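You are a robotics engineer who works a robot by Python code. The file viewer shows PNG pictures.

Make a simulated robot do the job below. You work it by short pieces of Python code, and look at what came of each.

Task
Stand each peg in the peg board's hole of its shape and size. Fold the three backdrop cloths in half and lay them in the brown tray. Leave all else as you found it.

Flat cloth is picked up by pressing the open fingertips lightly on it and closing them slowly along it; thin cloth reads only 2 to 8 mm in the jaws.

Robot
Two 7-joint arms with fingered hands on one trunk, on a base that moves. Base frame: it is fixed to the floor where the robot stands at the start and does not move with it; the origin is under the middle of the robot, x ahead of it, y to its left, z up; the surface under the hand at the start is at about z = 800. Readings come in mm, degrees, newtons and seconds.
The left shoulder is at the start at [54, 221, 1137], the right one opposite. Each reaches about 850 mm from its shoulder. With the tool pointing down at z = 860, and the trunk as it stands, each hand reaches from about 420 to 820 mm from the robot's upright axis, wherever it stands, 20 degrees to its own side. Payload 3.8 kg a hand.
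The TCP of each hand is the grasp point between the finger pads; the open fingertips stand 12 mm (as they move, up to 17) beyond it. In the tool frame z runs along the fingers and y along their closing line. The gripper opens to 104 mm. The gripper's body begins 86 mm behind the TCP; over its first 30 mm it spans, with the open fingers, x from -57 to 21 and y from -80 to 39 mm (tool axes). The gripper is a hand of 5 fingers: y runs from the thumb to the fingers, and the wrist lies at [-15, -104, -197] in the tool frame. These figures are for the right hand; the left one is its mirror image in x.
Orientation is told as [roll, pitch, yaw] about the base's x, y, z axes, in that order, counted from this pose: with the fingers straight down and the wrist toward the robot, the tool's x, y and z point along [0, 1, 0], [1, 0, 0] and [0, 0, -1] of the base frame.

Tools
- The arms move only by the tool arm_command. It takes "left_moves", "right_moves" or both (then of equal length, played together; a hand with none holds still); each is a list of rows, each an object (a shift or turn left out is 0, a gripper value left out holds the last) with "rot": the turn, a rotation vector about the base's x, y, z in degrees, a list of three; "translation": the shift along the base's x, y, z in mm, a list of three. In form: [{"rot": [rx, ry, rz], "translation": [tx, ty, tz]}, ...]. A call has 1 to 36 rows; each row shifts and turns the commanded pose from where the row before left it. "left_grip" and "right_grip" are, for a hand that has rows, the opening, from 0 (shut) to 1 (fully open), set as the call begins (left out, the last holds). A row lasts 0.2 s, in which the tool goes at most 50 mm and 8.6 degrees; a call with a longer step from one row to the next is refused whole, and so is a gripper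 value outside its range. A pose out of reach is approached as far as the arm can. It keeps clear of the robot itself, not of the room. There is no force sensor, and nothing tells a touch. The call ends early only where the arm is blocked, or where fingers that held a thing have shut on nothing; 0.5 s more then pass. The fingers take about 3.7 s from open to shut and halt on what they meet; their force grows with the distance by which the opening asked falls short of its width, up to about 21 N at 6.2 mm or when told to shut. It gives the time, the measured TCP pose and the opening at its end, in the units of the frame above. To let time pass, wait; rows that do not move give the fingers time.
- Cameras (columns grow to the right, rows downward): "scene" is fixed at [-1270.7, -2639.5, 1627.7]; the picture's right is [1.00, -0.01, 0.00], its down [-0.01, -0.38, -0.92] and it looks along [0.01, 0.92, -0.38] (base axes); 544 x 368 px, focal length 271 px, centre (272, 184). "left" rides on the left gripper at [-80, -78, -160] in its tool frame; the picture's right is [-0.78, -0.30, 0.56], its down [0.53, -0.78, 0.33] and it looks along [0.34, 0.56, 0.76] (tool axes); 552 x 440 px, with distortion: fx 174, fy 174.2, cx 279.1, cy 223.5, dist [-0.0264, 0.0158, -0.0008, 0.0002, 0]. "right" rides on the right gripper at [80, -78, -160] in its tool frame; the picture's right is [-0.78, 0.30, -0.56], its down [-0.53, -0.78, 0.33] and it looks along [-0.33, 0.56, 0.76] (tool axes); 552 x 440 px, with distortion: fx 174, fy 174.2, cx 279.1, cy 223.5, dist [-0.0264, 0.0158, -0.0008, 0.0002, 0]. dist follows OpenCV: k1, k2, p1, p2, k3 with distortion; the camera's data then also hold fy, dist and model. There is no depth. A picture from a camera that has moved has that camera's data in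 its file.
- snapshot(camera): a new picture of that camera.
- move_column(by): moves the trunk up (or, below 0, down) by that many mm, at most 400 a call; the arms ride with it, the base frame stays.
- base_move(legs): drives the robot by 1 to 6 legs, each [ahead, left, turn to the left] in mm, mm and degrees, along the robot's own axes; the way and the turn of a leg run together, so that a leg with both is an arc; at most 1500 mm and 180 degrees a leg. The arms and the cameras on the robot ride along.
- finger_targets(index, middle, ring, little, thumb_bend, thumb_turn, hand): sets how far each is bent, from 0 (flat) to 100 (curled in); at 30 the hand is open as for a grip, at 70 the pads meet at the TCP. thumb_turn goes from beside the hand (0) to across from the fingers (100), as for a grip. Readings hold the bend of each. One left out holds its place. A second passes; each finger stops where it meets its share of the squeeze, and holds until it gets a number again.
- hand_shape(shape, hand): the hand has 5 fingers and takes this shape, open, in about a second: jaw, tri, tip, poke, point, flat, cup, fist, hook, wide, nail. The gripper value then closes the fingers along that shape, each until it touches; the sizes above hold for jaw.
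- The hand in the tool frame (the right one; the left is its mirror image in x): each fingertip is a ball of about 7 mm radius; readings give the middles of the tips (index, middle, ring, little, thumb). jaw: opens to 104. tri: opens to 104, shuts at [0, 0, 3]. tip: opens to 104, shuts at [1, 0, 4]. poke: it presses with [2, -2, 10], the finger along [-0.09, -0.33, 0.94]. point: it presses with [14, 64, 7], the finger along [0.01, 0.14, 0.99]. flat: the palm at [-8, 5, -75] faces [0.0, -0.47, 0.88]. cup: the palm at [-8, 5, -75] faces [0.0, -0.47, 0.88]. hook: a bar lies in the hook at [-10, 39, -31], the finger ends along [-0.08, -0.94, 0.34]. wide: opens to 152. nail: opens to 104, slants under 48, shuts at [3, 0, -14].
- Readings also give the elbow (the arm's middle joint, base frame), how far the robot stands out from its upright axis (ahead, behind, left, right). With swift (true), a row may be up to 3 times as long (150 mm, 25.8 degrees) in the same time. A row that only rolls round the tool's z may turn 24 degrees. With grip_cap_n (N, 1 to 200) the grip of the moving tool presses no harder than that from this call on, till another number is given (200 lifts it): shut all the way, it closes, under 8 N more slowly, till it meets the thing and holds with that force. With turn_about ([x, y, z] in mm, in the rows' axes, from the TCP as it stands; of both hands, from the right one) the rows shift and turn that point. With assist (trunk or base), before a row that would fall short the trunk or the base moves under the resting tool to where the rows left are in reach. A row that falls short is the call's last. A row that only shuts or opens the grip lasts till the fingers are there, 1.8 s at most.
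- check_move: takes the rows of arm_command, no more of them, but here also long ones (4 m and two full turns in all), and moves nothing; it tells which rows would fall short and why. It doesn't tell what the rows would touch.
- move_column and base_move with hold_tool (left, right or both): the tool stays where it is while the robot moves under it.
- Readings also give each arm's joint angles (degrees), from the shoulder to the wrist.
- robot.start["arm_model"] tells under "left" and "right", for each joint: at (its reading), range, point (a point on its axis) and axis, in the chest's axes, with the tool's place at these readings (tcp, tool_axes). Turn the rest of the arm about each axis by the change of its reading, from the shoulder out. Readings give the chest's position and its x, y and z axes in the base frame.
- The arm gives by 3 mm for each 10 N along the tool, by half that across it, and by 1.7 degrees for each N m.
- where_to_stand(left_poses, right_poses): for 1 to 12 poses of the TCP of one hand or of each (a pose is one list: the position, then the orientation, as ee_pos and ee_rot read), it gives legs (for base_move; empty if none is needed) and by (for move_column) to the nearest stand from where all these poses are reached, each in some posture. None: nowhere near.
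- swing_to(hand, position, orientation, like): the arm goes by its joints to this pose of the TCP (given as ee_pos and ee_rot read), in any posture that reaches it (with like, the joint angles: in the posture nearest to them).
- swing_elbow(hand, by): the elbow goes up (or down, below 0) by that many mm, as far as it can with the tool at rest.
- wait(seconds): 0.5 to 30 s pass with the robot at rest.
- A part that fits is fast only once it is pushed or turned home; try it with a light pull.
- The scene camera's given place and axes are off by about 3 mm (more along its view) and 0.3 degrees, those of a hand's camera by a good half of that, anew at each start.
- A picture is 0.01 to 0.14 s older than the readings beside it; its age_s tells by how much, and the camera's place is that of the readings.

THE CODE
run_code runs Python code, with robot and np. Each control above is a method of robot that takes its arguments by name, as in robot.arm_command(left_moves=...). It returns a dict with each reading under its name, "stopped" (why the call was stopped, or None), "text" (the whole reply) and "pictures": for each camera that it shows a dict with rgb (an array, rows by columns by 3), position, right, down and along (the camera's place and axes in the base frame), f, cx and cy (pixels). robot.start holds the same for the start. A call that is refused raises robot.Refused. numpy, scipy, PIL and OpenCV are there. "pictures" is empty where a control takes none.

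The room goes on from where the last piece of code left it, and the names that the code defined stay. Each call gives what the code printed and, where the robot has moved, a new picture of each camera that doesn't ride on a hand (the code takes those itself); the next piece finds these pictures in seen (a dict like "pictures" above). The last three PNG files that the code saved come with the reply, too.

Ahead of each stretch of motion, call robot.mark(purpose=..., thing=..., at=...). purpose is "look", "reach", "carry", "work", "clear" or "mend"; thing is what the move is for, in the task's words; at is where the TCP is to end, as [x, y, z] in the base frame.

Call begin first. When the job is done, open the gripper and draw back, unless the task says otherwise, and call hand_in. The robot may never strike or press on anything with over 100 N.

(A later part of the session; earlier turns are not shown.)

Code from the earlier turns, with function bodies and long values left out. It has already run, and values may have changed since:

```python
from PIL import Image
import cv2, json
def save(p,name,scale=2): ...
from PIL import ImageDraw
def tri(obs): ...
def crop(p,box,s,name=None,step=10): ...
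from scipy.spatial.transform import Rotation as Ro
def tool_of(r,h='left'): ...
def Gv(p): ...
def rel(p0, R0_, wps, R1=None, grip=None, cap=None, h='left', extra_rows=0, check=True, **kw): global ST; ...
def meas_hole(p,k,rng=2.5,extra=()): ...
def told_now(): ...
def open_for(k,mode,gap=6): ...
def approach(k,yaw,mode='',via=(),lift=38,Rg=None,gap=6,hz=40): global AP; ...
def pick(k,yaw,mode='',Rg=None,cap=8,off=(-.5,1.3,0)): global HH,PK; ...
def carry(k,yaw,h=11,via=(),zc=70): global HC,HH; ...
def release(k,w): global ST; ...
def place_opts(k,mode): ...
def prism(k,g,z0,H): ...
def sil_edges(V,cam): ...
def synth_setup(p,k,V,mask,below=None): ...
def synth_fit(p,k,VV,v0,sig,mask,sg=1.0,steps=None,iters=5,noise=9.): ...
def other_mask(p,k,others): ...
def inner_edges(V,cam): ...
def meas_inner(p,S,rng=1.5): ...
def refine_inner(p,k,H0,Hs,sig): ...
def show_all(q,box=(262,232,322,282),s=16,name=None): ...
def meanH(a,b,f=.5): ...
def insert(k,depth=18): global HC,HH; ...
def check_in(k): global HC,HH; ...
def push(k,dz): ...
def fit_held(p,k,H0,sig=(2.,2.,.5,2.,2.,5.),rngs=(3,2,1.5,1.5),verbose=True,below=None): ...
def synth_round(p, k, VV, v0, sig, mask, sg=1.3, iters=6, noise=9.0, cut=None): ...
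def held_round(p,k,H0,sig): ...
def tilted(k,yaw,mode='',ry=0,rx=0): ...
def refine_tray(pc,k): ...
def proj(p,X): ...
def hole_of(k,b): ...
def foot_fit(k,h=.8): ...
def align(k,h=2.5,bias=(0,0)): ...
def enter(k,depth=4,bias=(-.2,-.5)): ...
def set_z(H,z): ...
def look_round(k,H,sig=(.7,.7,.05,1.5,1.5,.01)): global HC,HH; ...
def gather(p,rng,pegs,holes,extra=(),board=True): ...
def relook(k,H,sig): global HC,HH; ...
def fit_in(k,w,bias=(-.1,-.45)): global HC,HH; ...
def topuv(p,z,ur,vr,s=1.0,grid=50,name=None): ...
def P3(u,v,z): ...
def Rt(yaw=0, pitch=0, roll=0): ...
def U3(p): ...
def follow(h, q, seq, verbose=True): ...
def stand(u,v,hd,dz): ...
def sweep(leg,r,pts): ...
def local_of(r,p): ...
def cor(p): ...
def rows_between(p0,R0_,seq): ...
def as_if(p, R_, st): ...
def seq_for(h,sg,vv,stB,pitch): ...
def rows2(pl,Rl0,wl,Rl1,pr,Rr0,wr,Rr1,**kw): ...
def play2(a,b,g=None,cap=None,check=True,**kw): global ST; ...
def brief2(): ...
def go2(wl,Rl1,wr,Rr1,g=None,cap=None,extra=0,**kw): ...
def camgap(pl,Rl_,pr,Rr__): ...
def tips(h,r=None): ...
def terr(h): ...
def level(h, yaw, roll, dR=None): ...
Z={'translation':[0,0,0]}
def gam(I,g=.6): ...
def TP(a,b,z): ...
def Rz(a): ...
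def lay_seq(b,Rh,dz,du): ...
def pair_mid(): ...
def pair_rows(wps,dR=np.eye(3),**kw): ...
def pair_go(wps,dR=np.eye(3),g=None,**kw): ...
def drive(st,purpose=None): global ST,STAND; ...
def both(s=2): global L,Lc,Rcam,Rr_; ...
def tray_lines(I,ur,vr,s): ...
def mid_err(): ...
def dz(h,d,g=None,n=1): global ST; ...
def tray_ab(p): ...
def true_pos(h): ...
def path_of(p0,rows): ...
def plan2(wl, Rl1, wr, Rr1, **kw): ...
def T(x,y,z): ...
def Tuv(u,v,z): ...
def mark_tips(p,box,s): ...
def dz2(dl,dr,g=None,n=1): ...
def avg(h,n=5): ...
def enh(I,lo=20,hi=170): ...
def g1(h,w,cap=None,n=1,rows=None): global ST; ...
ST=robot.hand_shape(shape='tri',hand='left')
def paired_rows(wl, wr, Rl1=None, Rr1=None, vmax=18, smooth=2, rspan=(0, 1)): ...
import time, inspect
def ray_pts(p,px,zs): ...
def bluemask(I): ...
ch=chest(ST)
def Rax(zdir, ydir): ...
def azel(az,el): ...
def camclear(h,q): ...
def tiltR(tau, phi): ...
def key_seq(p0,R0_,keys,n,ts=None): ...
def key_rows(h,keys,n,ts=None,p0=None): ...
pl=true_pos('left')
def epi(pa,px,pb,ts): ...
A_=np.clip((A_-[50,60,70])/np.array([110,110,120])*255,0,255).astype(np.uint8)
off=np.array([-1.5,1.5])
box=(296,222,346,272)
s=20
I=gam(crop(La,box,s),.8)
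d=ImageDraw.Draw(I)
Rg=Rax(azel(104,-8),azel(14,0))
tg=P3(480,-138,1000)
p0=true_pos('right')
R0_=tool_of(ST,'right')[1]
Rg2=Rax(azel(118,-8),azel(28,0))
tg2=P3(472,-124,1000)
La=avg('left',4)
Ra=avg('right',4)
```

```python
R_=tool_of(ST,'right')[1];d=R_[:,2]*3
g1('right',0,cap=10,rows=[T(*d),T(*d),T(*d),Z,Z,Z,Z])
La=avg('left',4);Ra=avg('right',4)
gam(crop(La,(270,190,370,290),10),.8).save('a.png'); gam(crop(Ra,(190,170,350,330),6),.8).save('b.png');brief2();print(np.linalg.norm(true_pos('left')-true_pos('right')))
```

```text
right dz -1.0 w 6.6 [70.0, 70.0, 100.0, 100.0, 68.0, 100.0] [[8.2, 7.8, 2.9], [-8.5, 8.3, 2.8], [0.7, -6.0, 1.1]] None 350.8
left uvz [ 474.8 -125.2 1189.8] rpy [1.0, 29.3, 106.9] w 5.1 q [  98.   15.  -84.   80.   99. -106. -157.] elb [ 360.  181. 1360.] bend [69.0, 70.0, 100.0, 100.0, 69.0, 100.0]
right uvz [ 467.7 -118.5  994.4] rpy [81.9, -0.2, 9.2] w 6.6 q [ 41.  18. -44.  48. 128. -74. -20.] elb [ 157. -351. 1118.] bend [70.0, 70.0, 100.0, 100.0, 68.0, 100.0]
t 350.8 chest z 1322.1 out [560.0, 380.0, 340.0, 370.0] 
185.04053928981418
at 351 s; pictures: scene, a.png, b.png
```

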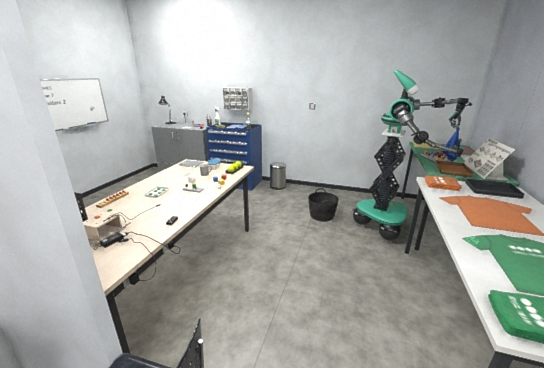

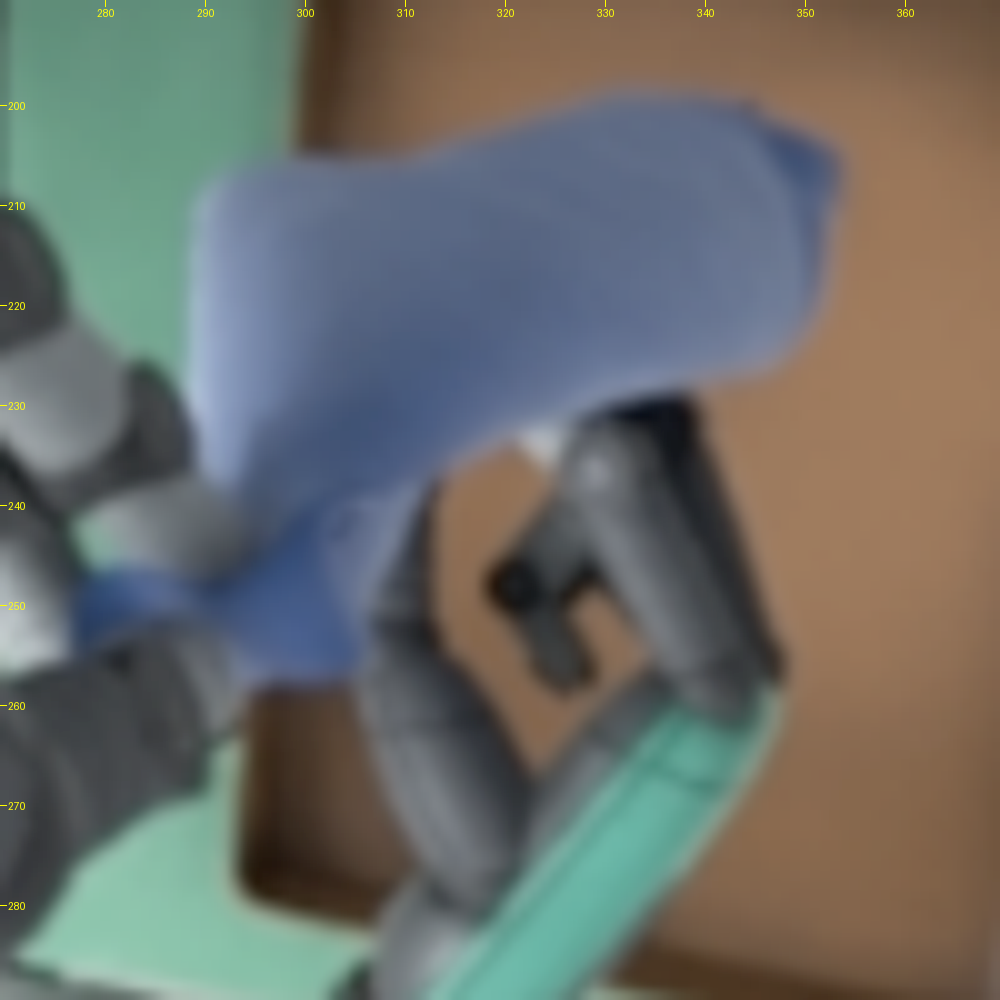

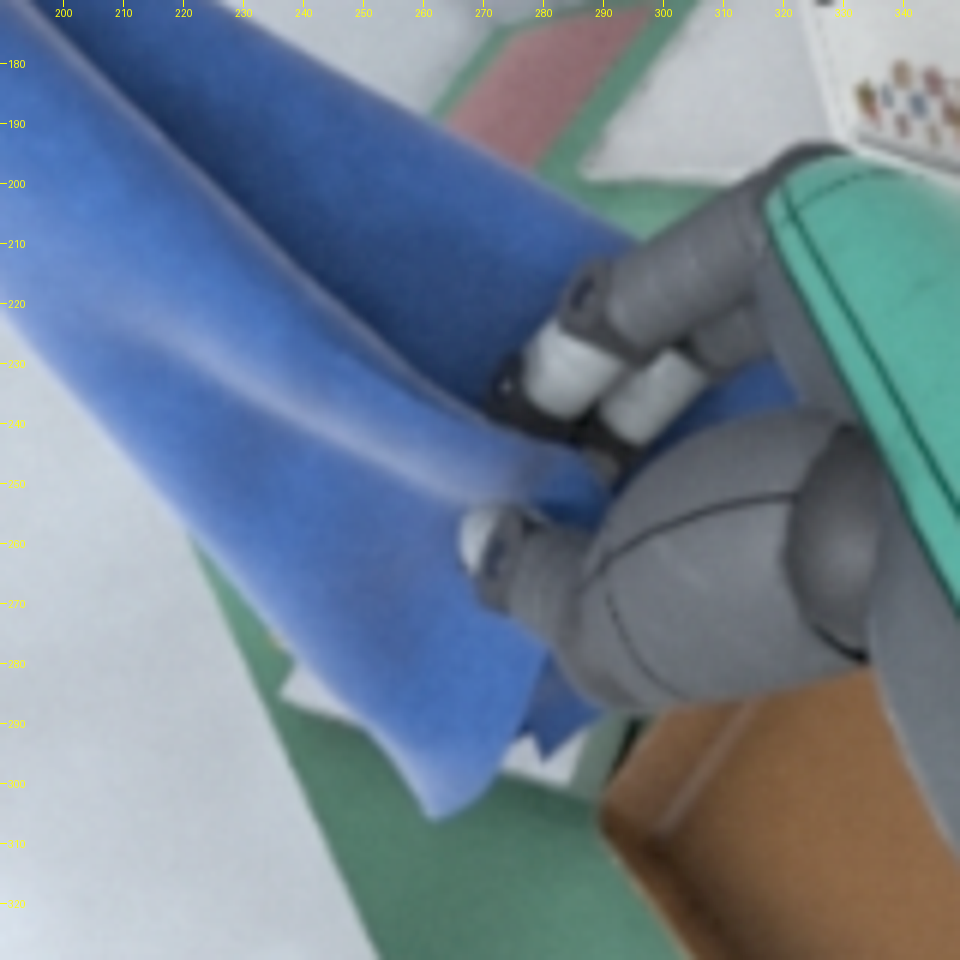

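```python
kL=[(P3(482,-118,1183),tiltR(19,-60)@Rt(-213,-27,0)),(P3(495,-108,1178),tiltR(32,-60)@Rt(-190,-30,0)),(P3(512,-98,1172),tiltR(35,-60)@Rt(-165,-30,0)),(P3(530,-88,1165),tiltR(35,-60)@Rt(-138,-26,0)),(P3(548,-78,1158),tiltR(21,-60)@Rt(-108,-14,0)),(P3(562,-70,1150),Rt(-65,0,0))]
pr=[P3(472,-160,1012),P3(483,-200,1033),P3(500,-228,1060),P3(518,-243,1092),P3(538,-248,1125),P3(550,-247,1150)]
R0r=tool_of(ST,'right')[1];R1r=Rt(25,0,0);rv=Ro.from_matrix(R1r@R0r.T).as_rotvec()
ts=np.array([0,.15,.3,.44,.59,.79,1.])
kR=[(p,Ro.from_rotvec(rv*t).as_matrix()@R0r) for p,t in zip(pr,ts[1:])]
n=34
sl=key_seq(true_pos('left'),tool_of(ST,'left')[1],kL,n,ts);sr=key_seq(true_pos('right'),R0r,kR,n,ts)
sp=np.interp(np.arange(n),[0,4,n],[183,176,176])
sr=[(pl_+(p-pl_)/np.linalg.norm(p-pl_)*s_,R_) for (pl_,_),(p,R_),s_ in zip(sl,sr,sp)]
a=rows_between(true_pos('left'),tool_of(ST,'left')[1],sl);b=rows_between(true_pos('right'),R0r,sr)
print([round(max(np.linalg.norm(r[k]) for r in x),1) for x in(a,b) for k in('translation','rot')])
print([round(camgap(x[0],x[1],y[0],y[1])) for x,y in zip(sl,sr)][::3])
o=follow('left',np.array(ST['left_joint angles']),[(p,R_,ch) for p,R_ in sl[2::3]],verbose=False);print([round(camclear('left',x[0])) for x in o],[round(x[1]) for x in o])
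print(robot.check_move(left_moves=a,right_moves=b)['text'][:300])
```

```text
[np.float64(4.8), np.float64(6.9), np.float64(10.1), np.float64(2.6)]
[345, 356, 368, 379, 379, 369, 354, 331, 303, 261, 207, 173]
[88, 79, 74, 72, 71, 73, 74, 74, 82, 97, 102] [0, 0, 0, 0, 0, 0, 0, 0, 0, 0, 0]
every row is in reach
left fingertips at the last pose, as now bent (base frame): [[502.0, -258.0, 1154.0], [519.0, -254.0, 1154.0], [534.0, -242.0, 1223.0], [546.0, -239.0, 1227.0], [508.0, -243.0, 1156.0]]
right fingertips at the last pose, as now bent (base frame): [[448.0, -401.0, 1144.0], [450.
at 352 s; pictures: scene
```

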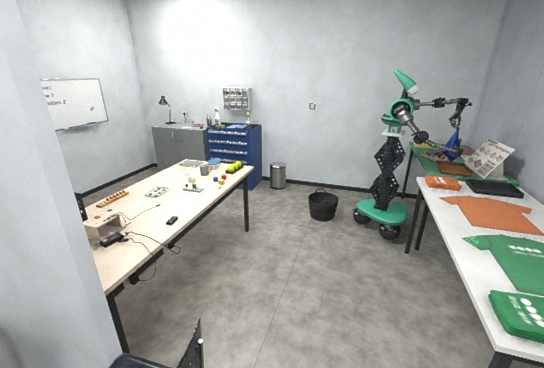

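```python
robot.mark(purpose='work',thing='blue backdrop cloth',at=[float(x) for x in sr[-1][0]])
play2(a,b,check=False)
time.sleep(1.5)
La=avg('left',3);Ra=avg('right',3);save(La,'l.png',2);save(Ra,'r.png',2);print(np.linalg.norm(true_pos('left')-true_pos('right')))
```

```text
left uvz [ 562.7  -71.6 1156.1] rpy [-0.1, 0.1, -83.9] w 5.1 q [ 86.  38. -79.  86.  90. -62.  -6.] elb [ 344.  295. 1308.] bend [70.0, 70.0, 100.0, 100.0, 72.0, 100.0]
right uvz [ 549.9 -247.2 1146.5] rpy [0.2, -0.1, 6.3] w 5.9 q [ 74.  39. -63.  88.  72. -68.   7.] elb [ 175. -450. 1264.] bend [70.0, 70.0, 100.0, 100.0, 68.0, 100.0]
t 359.3 chest z 1321.6 out [630.0, 380.0, 450.0, 460.0] 
172.1903230785301
at 360 s; pictures: scene, l.png, r.png
```

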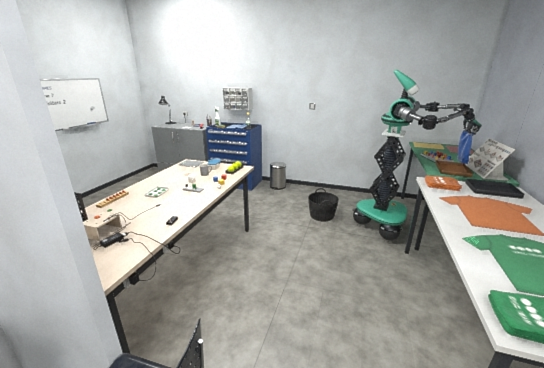

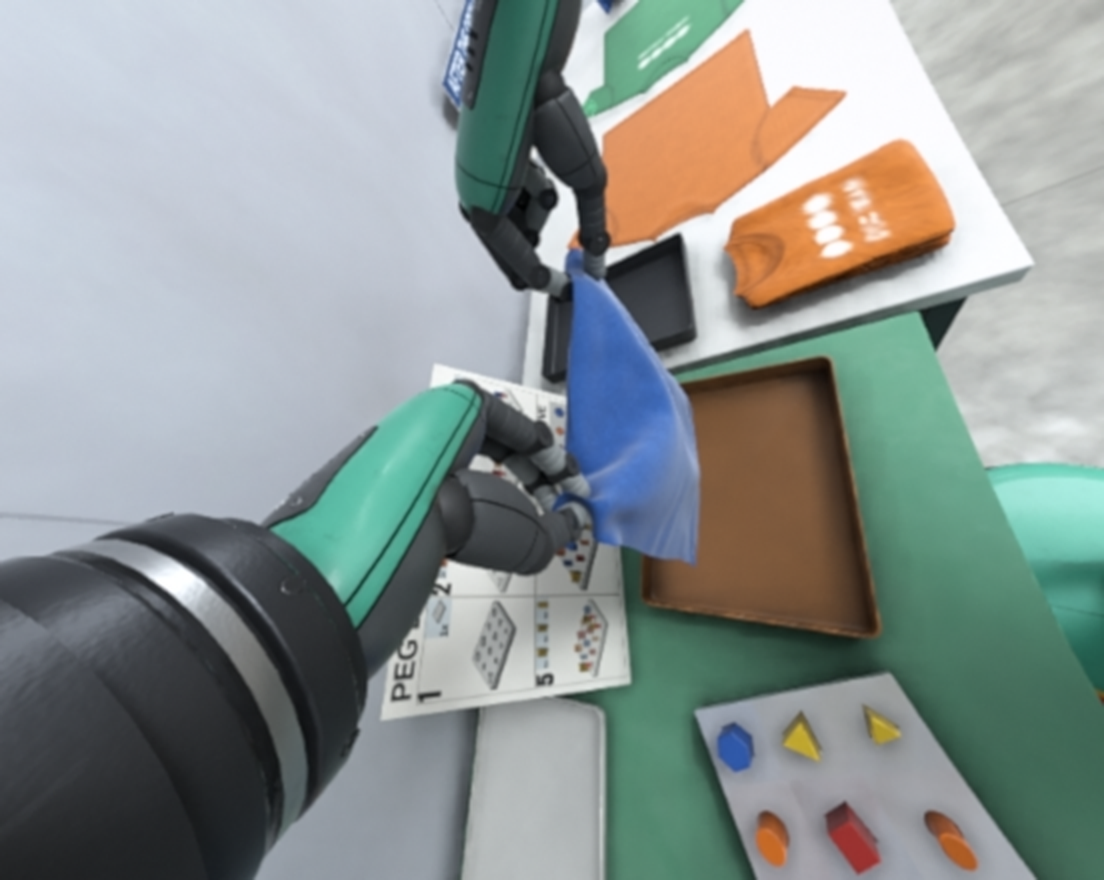

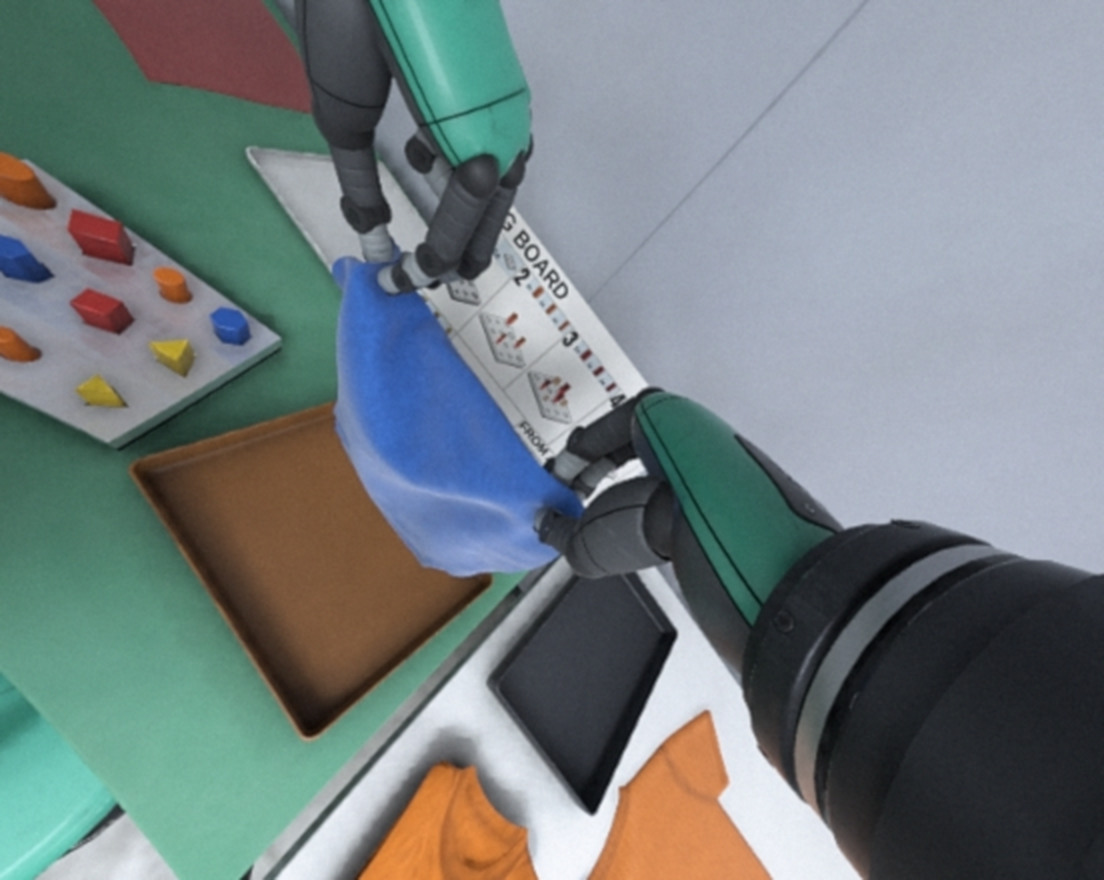

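```python
La=avg('left',4);Ra=avg('right',4)
gam(crop(La,(250,110,360,290),6),.8).save('a.png'); gam(crop(Ra,(155,115,310,300),6),.8).save('b.png')
Ss=[robot.snapshot(camera='scene')['pictures']['scene'] for _ in range(8)]
Sa=dict(Ss[0]);Sa['rgb']=np.mean([q['rgb'] for q in Ss],0).round().astype(np.uint8)
crop(Sa,(438,115,493,180),15,'c.png')
print(tray_ab(true_pos('left')),tray_ab(true_pos('right')))
for a_ in(20,60,100):
  for b_ in(-125,125):print(a_,b_,(proj(Sa,TP(a_,b_,860))-[2,0]).round(1),proj(La,TP(a_,b_,860)).round(),proj(Ra,TP(a_,b_,860)).round())
```

```text
[  41.55   97.44 1147.61] [  41.68  -74.75 1148.43]
20 -125 [460.  168.5] [354. 193.] [213. 304.]
20 125 [453.8 160.4] [357. 290.] [155. 212.]
60 -125 [465.4 169.1] [339. 195.] [228. 292.]
60 125 [458.8 160.9] [339. 288.] [173. 206.]
100 -125 [470.9 169.6] [325. 198.] [240. 282.]
100 125 [463.8 161.4] [323. 287.] [189. 201.]
at 360 s; pictures: a.png, b.png, c.png
```

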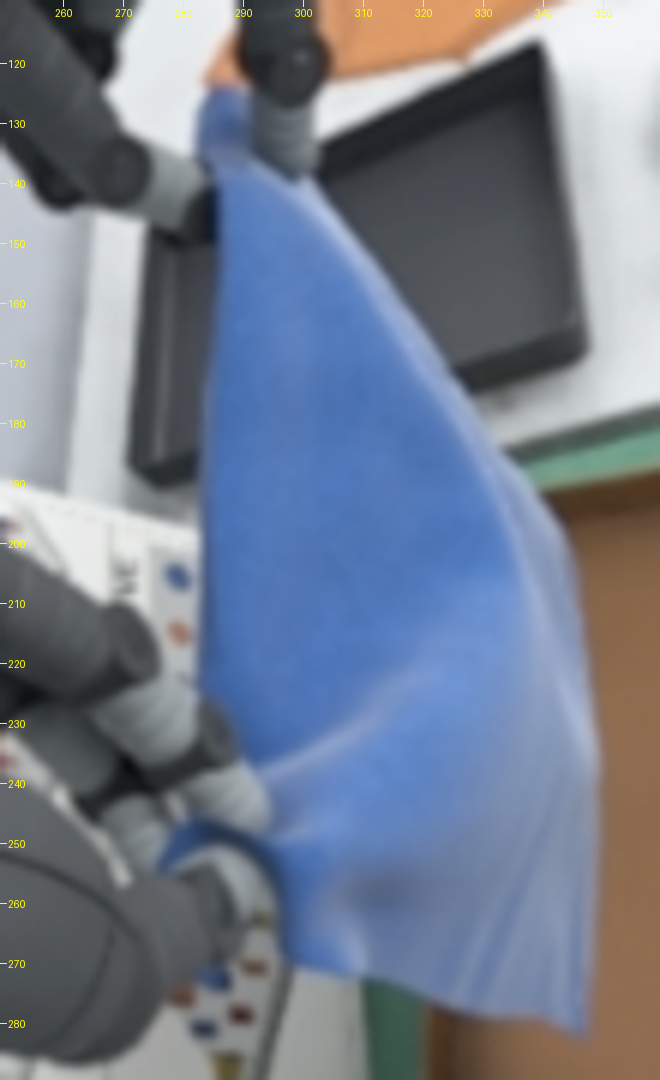

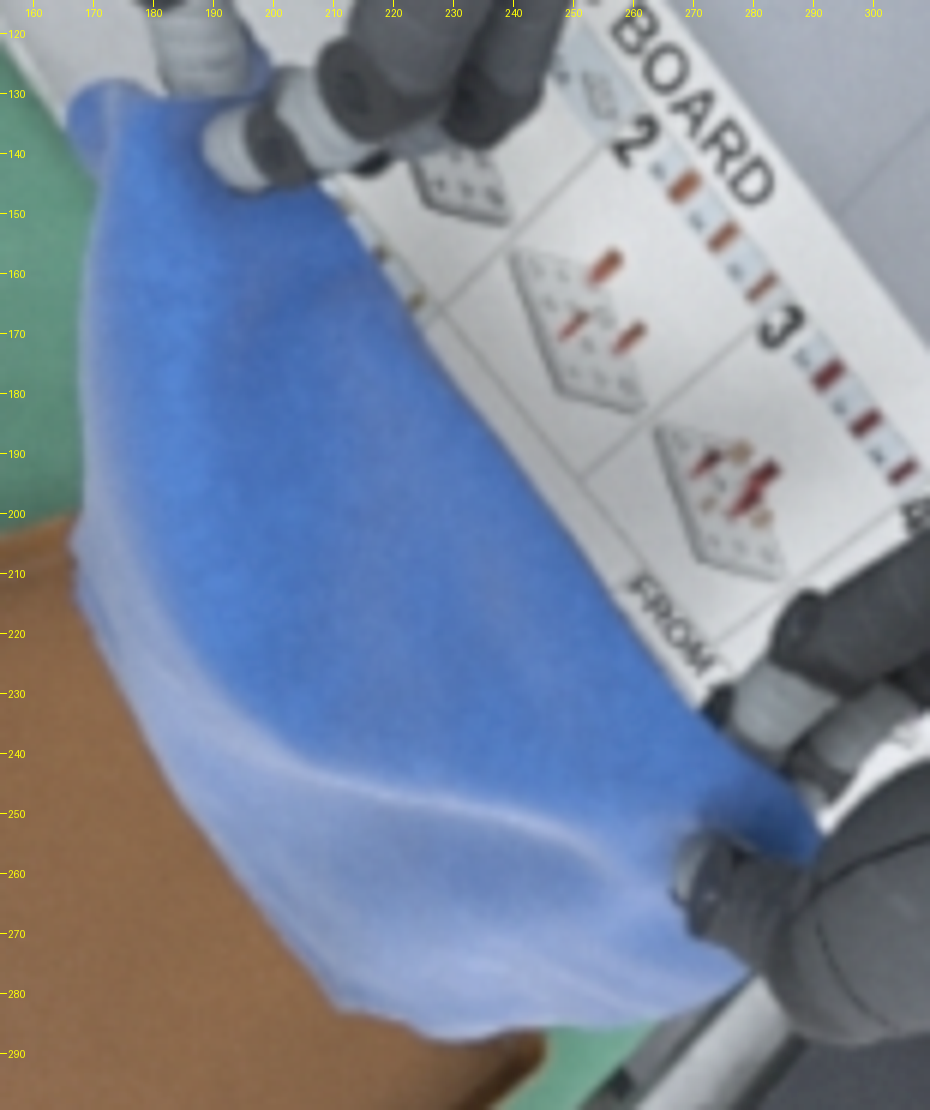

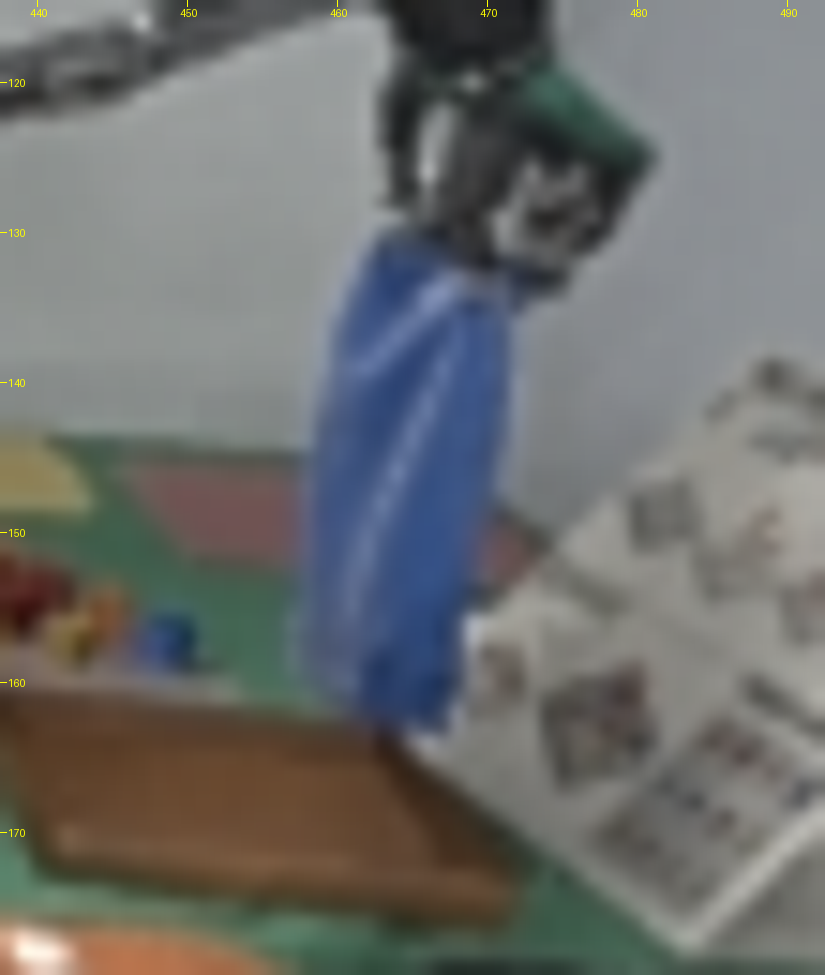

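```python
pth=[(70,1110),(68,1060),(10,992),(-60,932)]
wl=[TP(a_,95,z) for a_,z in pth];wr=[TP(a_+d_,-77,z-e_) for (a_,z),d_,e_ in zip(pth,(0,0,6,12),(12,18,14,8))]
a,b=paired_rows(wl,wr,Rt(-65,0,0),Rt(25,0,0),vmax=18)
robot.mark(purpose='work',thing='blue backdrop cloth',at=[float(x) for x in wl[-1]])
play2(a,b)
La=avg('left',3);Ra=avg('right',3);save(La,'l.png',2);save(Ra,'r.png',2)
```

```text
span [172. 172. 172. 172. 172. 173. 173. 173. 173. 173. 173. 173. 173. 173. 173. 173. 173. 173. 173. 173.]
left uvz [460.6 -67.5 940.7] rpy [0.0, 0.2, -84.0] w 5.1 q [ 66.  44. -91. 102.  62. -40.  11.] elb [ 311.  328. 1225.] bend [70.0, 70.0, 100.0, 100.0, 72.0, 100.0]
right uvz [ 459.7 -243.6  921.7] rpy [0.0, -0.1, 6.4] w 5.9 q [ 49.  49. -72. 100.  52. -44.  16.] elb [  99. -472. 1188.] bend [70.0, 70.0, 100.0, 100.0, 68.0, 100.0]
t 363.8 chest z 1321.4 out [540.0, 380.0, 470.0, 500.0]
at 364 s; pictures: scene, l.png, r.png
```

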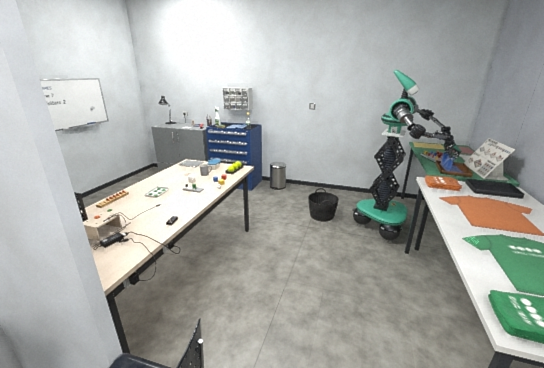

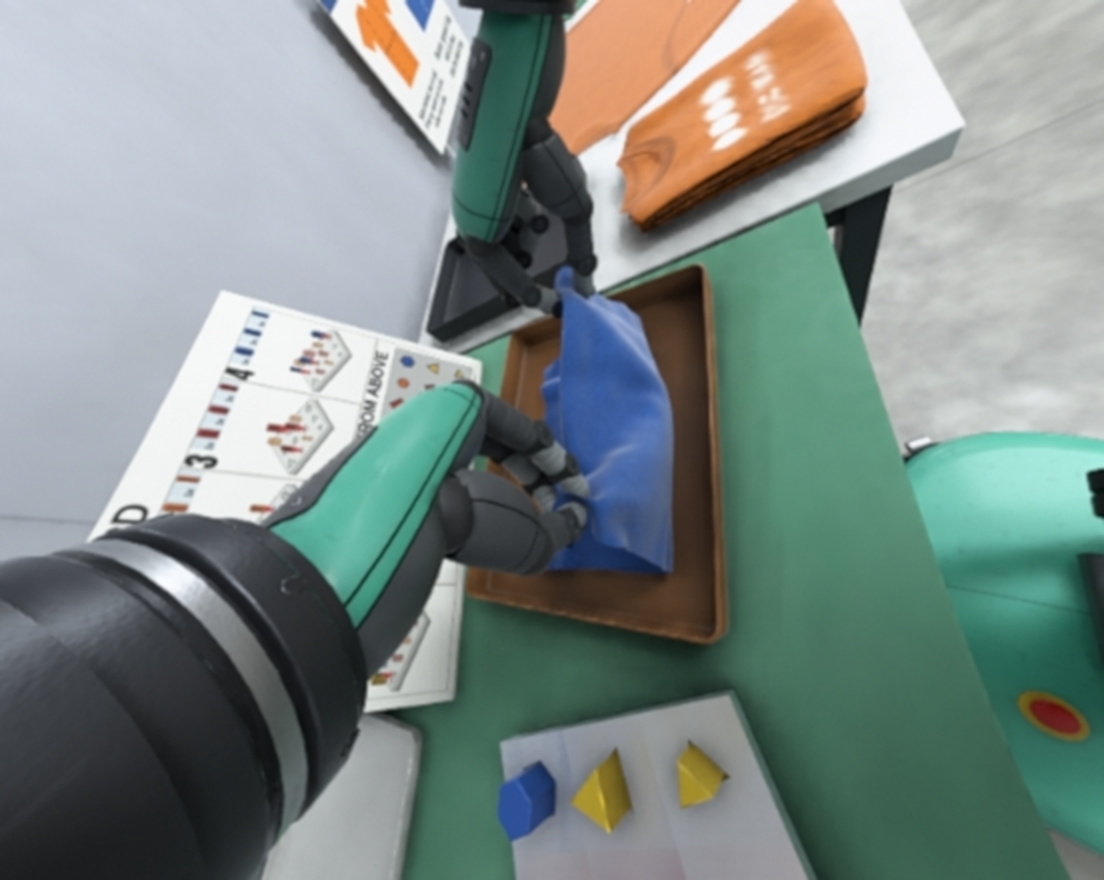

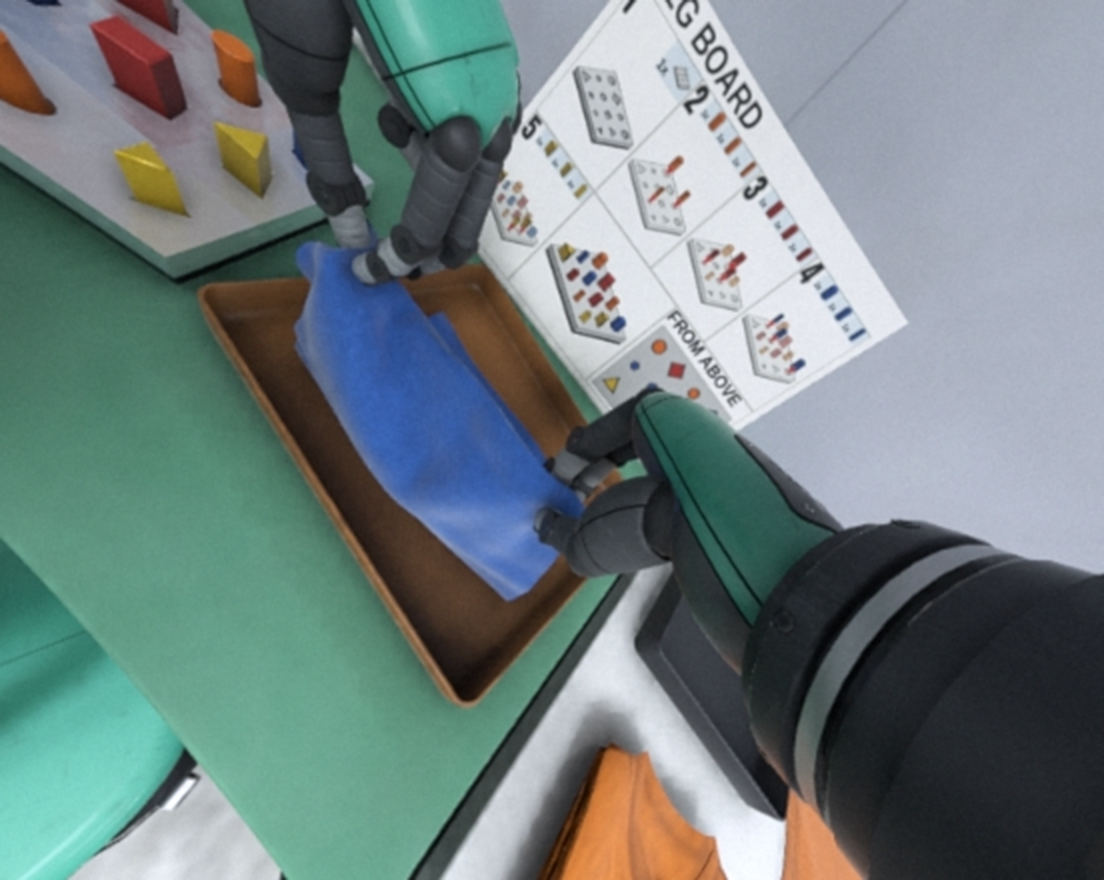

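```python
def toptray(p,z=805,ar=(-260,150),br=(-190,190),s=2.,name=None,grid=50):
    As=np.arange(ar[1],ar[0],-1/s);Bs=np.arange(br[1],br[0],-1/s);B_,A_=np.meshgrid(Bs,As)
    o=TP(0,0,z);ea=TP(1,0,z)-o;eb=TP(0,1,z)-o
    X=o+A_[...,None]*ea+B_[...,None]*eb;q=proj(p,X).astype(np.float32)
    I=Image.fromarray(cv2.remap(p['rgb'],q[...,0],q[...,1],cv2.INTER_CUBIC));d=ImageDraw.Draw(I,'RGBA')
    for x in range(int(np.ceil(ar[0]/grid))*grid,int(ar[1])+1,grid):
        v=(ar[1]-x)*s;d.line([(0,v),(I.width,v)],fill=(255,255,255,45));d.text((2,v),str(x),fill=(255,255,0,255))
    for y in range(int(np.ceil(br[0]/grid))*grid,int(br[1])+1,grid):
        u=(br[1]-y)*s;d.line([(u,0),(u,I.height)],fill=(255,255,255,45));d.text((u,2),str(y),fill=(255,255,0,255))
    if name:I.save(name)
    return I
def both_top(z=805,ar=(-150,150),br=(-190,190),s=2.6,n=4):
    global La,Ra
    La=avg('left',n);Ra=avg('right',n)
    gam(toptray(La,z,ar,br,s),.8).save('a.png');gam(toptray(Ra,z,ar,br,s),.8).save('b.png')
both_top()
```

```text
at 364 s; pictures: a.png, b.png
```

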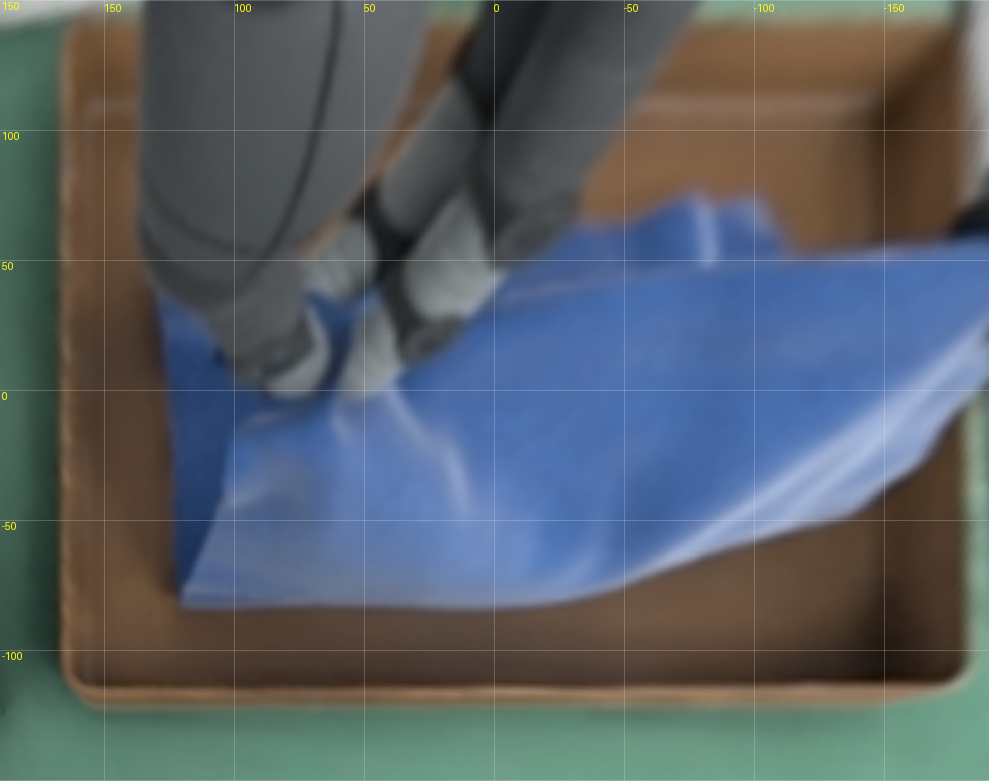

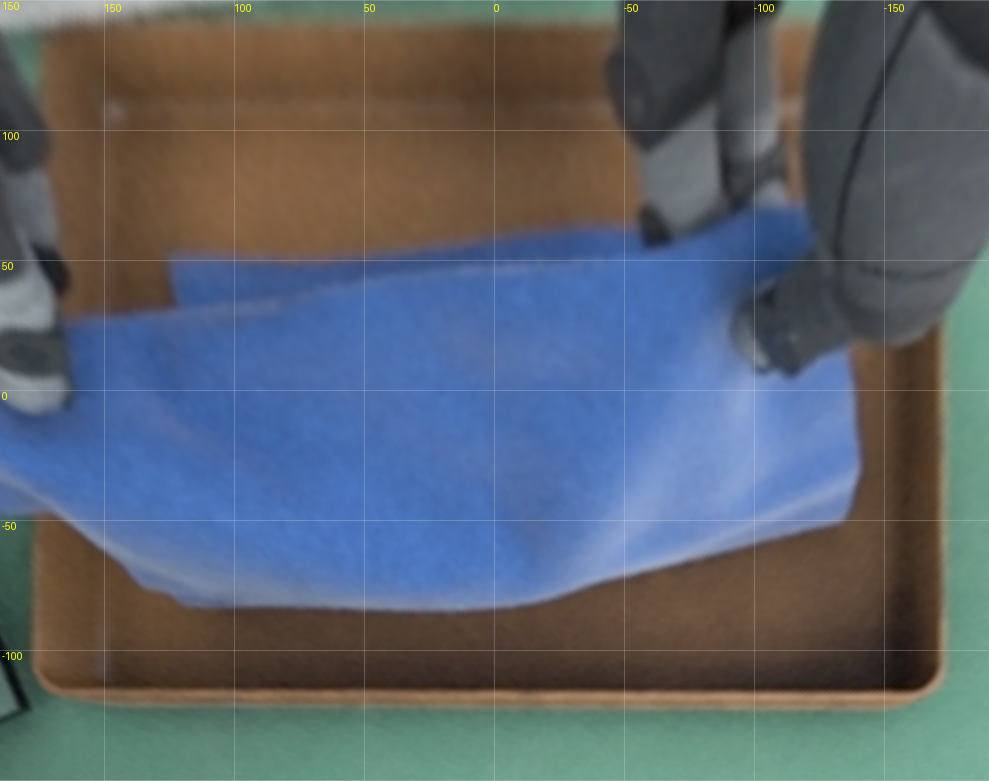

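```python
pth=[(20,1010),(100,1095),(108,1075)]
wl=[TP(a_,95,z) for a_,z in pth];wr=[TP(a_+d_,-77,z-e_) for (a_,z),d_,e_ in zip(pth,(4,-4,-6),(12,16,18))]
a,b=paired_rows(wl,wr,vmax=24)
robot.mark(purpose='mend',thing='blue backdrop cloth',at=[float(x) for x in wl[-1]])
play2(a,b)
pth=[(100,1030),(45,970),(-25,908),(-90,872),(-125,858)]
wl=[TP(a_,95,z) for a_,z in pth];wr=[TP(a_+d_,-77,z-e_) for (a_,z),d_,e_ in zip(pth,(-4,2,8,12,12),(18,14,8,2,0))]
a,b=paired_rows(wl,wr,vmax=20)
robot.mark(purpose='work',thing='blue backdrop cloth',at=[float(x) for x in wl[-1]])
play2(a,b)
both_top(ar=(-200,150),s=2.4);save(Ra,'r.png',2)
```

```text
span [173. 173. 173. 173. 173. 173. 172. 172. 173. 173. 173. 173. 173. 173.]
left uvz [ 632.8  -79.  1081.9] rpy [-0.1, 0.2, -83.9] w 5.1 q [ 80.  26. -78.  62.  92. -57. -23.] elb [ 355.  239. 1278.] bend [70.0, 70.0, 100.0, 100.0, 72.0, 100.0]
right uvz [ 609.4 -253.6 1055. ] rpy [-0.1, 0.1, 6.0] w 5.9 q [ 70.  28. -66.  66.  70. -58.  -4.] elb [ 205. -404. 1238.] bend [70.0, 70.0, 100.0, 100.0, 68.0, 100.0]
t 367.0 chest z 1322.4 out [690.0, 380.0, 400.0, 410.0] 
span [172. 172. 173. 173. 173. 173. 173. 173. 173. 172. 172. 172. 172. 172. 172. 172. 172. 172. 172. 172.]
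left uvz [397.1 -62.8 866.6] rpy [0.0, 0.2, -84.0] w 5.1 q [ 54.  44. -92. 106.  42. -37.  22.] elb [ 285.  334. 1183.] bend [70.0, 70.0, 100.0, 100.0, 72.0, 100.0]
right uvz [ 394.5 -239.1  855.6] rpy [-0.1, -0.1, 6.1] w 5.9 q [ 37.  53. -73. 104.  37. -38.  25.] elb [  56. -478. 1168.] bend [70.0, 70.0, 100.0, 100.0, 68.0, 100.0]
t 371.3 chest z 1322.0 out [480.0, 380.0, 470.0, 510.0]
at 371 s; pictures: scene, a.png, b.png, r.png
```

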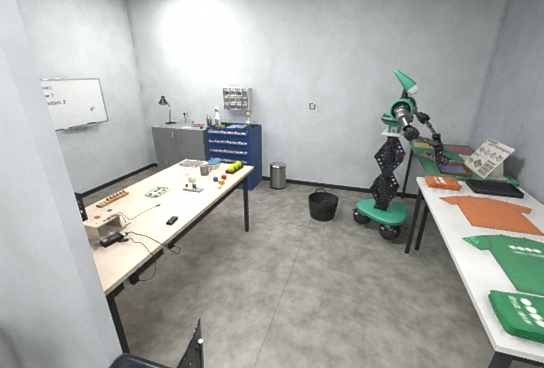

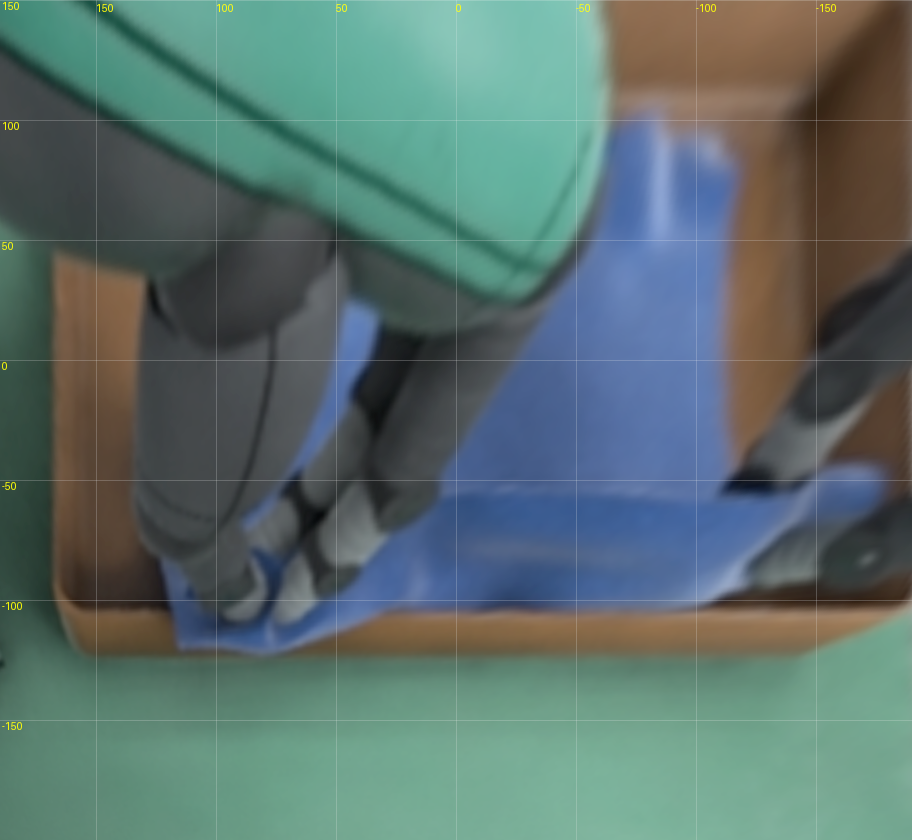

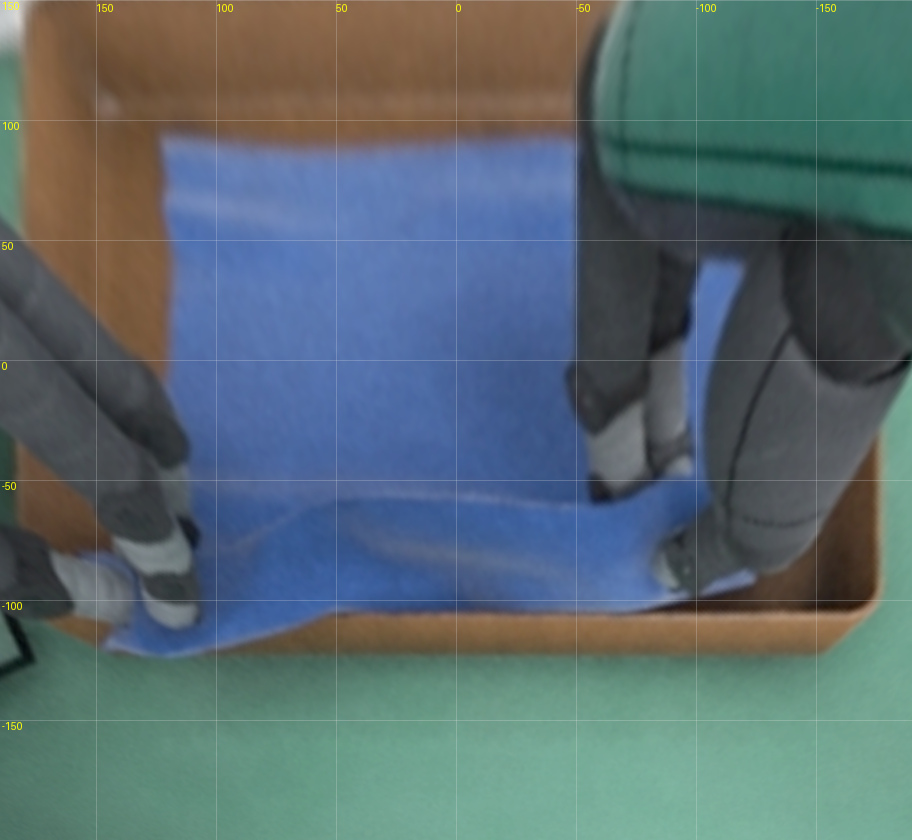

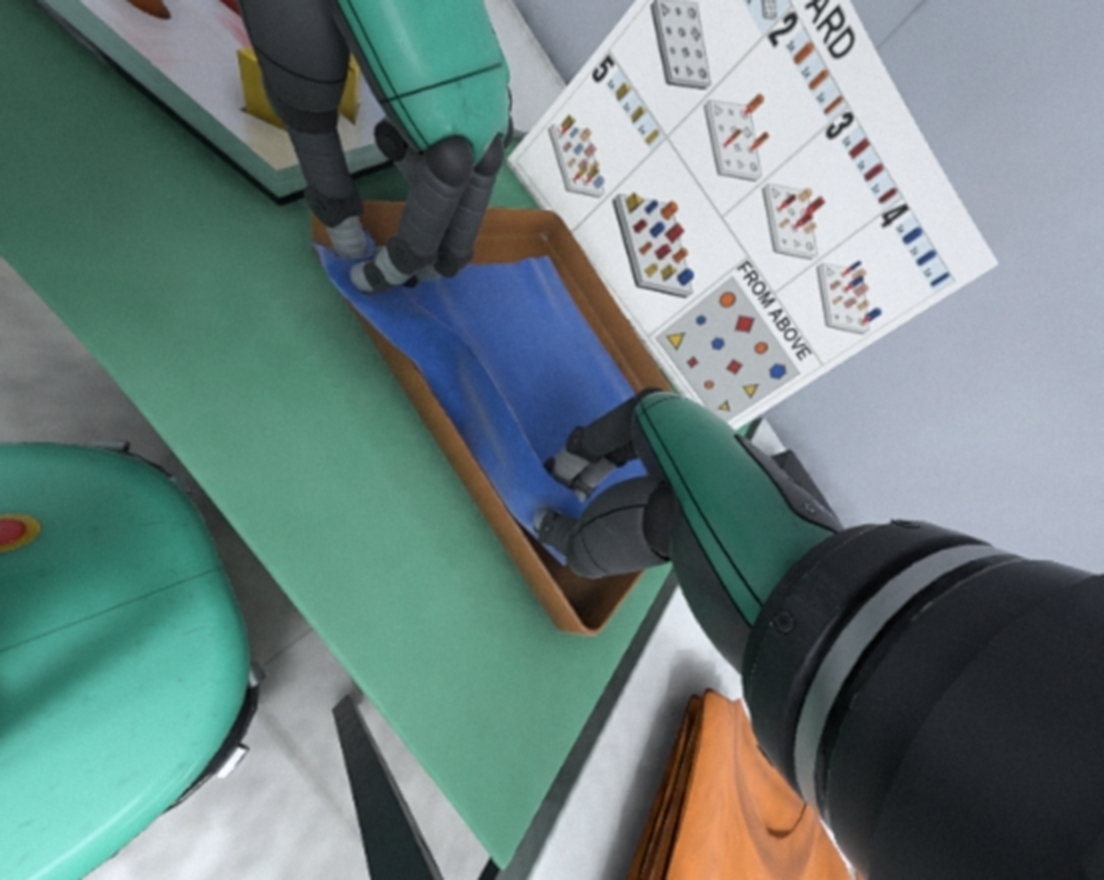

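```python
wl=[TP(-140,95,853),TP(-152,95,847)];wr=[TP(-140,-78,850),TP(-163,-79,838)]
Rp=Rt(30,48,0)
a,b=paired_rows(wl,wr,None,Rp,vmax=12)
print(robot.check_move(left_moves=a,right_moves=b)['text'][:200])
o=follow('right',np.array(ST['right_joint angles']),[(wr[-1],Rp,ch),(wr[-1]+P3(-35,-25,0),Rt(30,40,0),ch)]);print([round(camclear('right',x[0])) for x in o])
robot.mark(purpose='mend',thing='blue backdrop cloth',at=[float(x) for x in wr[-1]])
play2(a,b)
La=avg('left',3);Ra=avg('right',3);save(La,'l.png',2);save(Ra,'r.png',2)
```

```text
span [173. 173. 173. 173. 173. 173. 174. 174. 174. 175.]
every row is in reach
left fingertips at the last pose, as now bent (base frame): [[327.0, -187.0, 850.0], [345.0, -184.0, 850.0], [359.0, -171.0, 919.0], [371.0, -168.0, 923.0], [333.0, -173.0, 852.0
  right [ 345. -234.  838.] q [-14.  40. -30.  90.  -2.  31.  26.] e 0.0 elb [ -94. -406. 1090.] mg 52
  right [ 310. -259.  838.] q [-17.  53. -34.  98.  15.  24.  17.] e 0.0 elb [-102. -452. 1134.] mg 46
[102, 102]
left uvz [374.5 -60.7 852.7] rpy [0.0, 0.2, -83.6] w 5.1 q [ 50.  45. -91. 107.  35. -37.  26.] elb [ 275.  338. 1172.] bend [70.0, 70.0, 100.0, 100.0, 72.0, 100.0]
right uvz [ 344.3 -237.8  835.2] rpy [0.1, -47.9, 11.2] w 5.9 q [-15.  39. -28.  89.  -5.  32.  29.] elb [ -96. -401. 1088.] bend [70.0, 70.0, 100.0, 100.0, 68.0, 100.0]
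t 373.6 chest z 1322.5 out [420.0, 380.0, 470.0, 470.0]
at 374 s; pictures: scene, l.png, r.png
```

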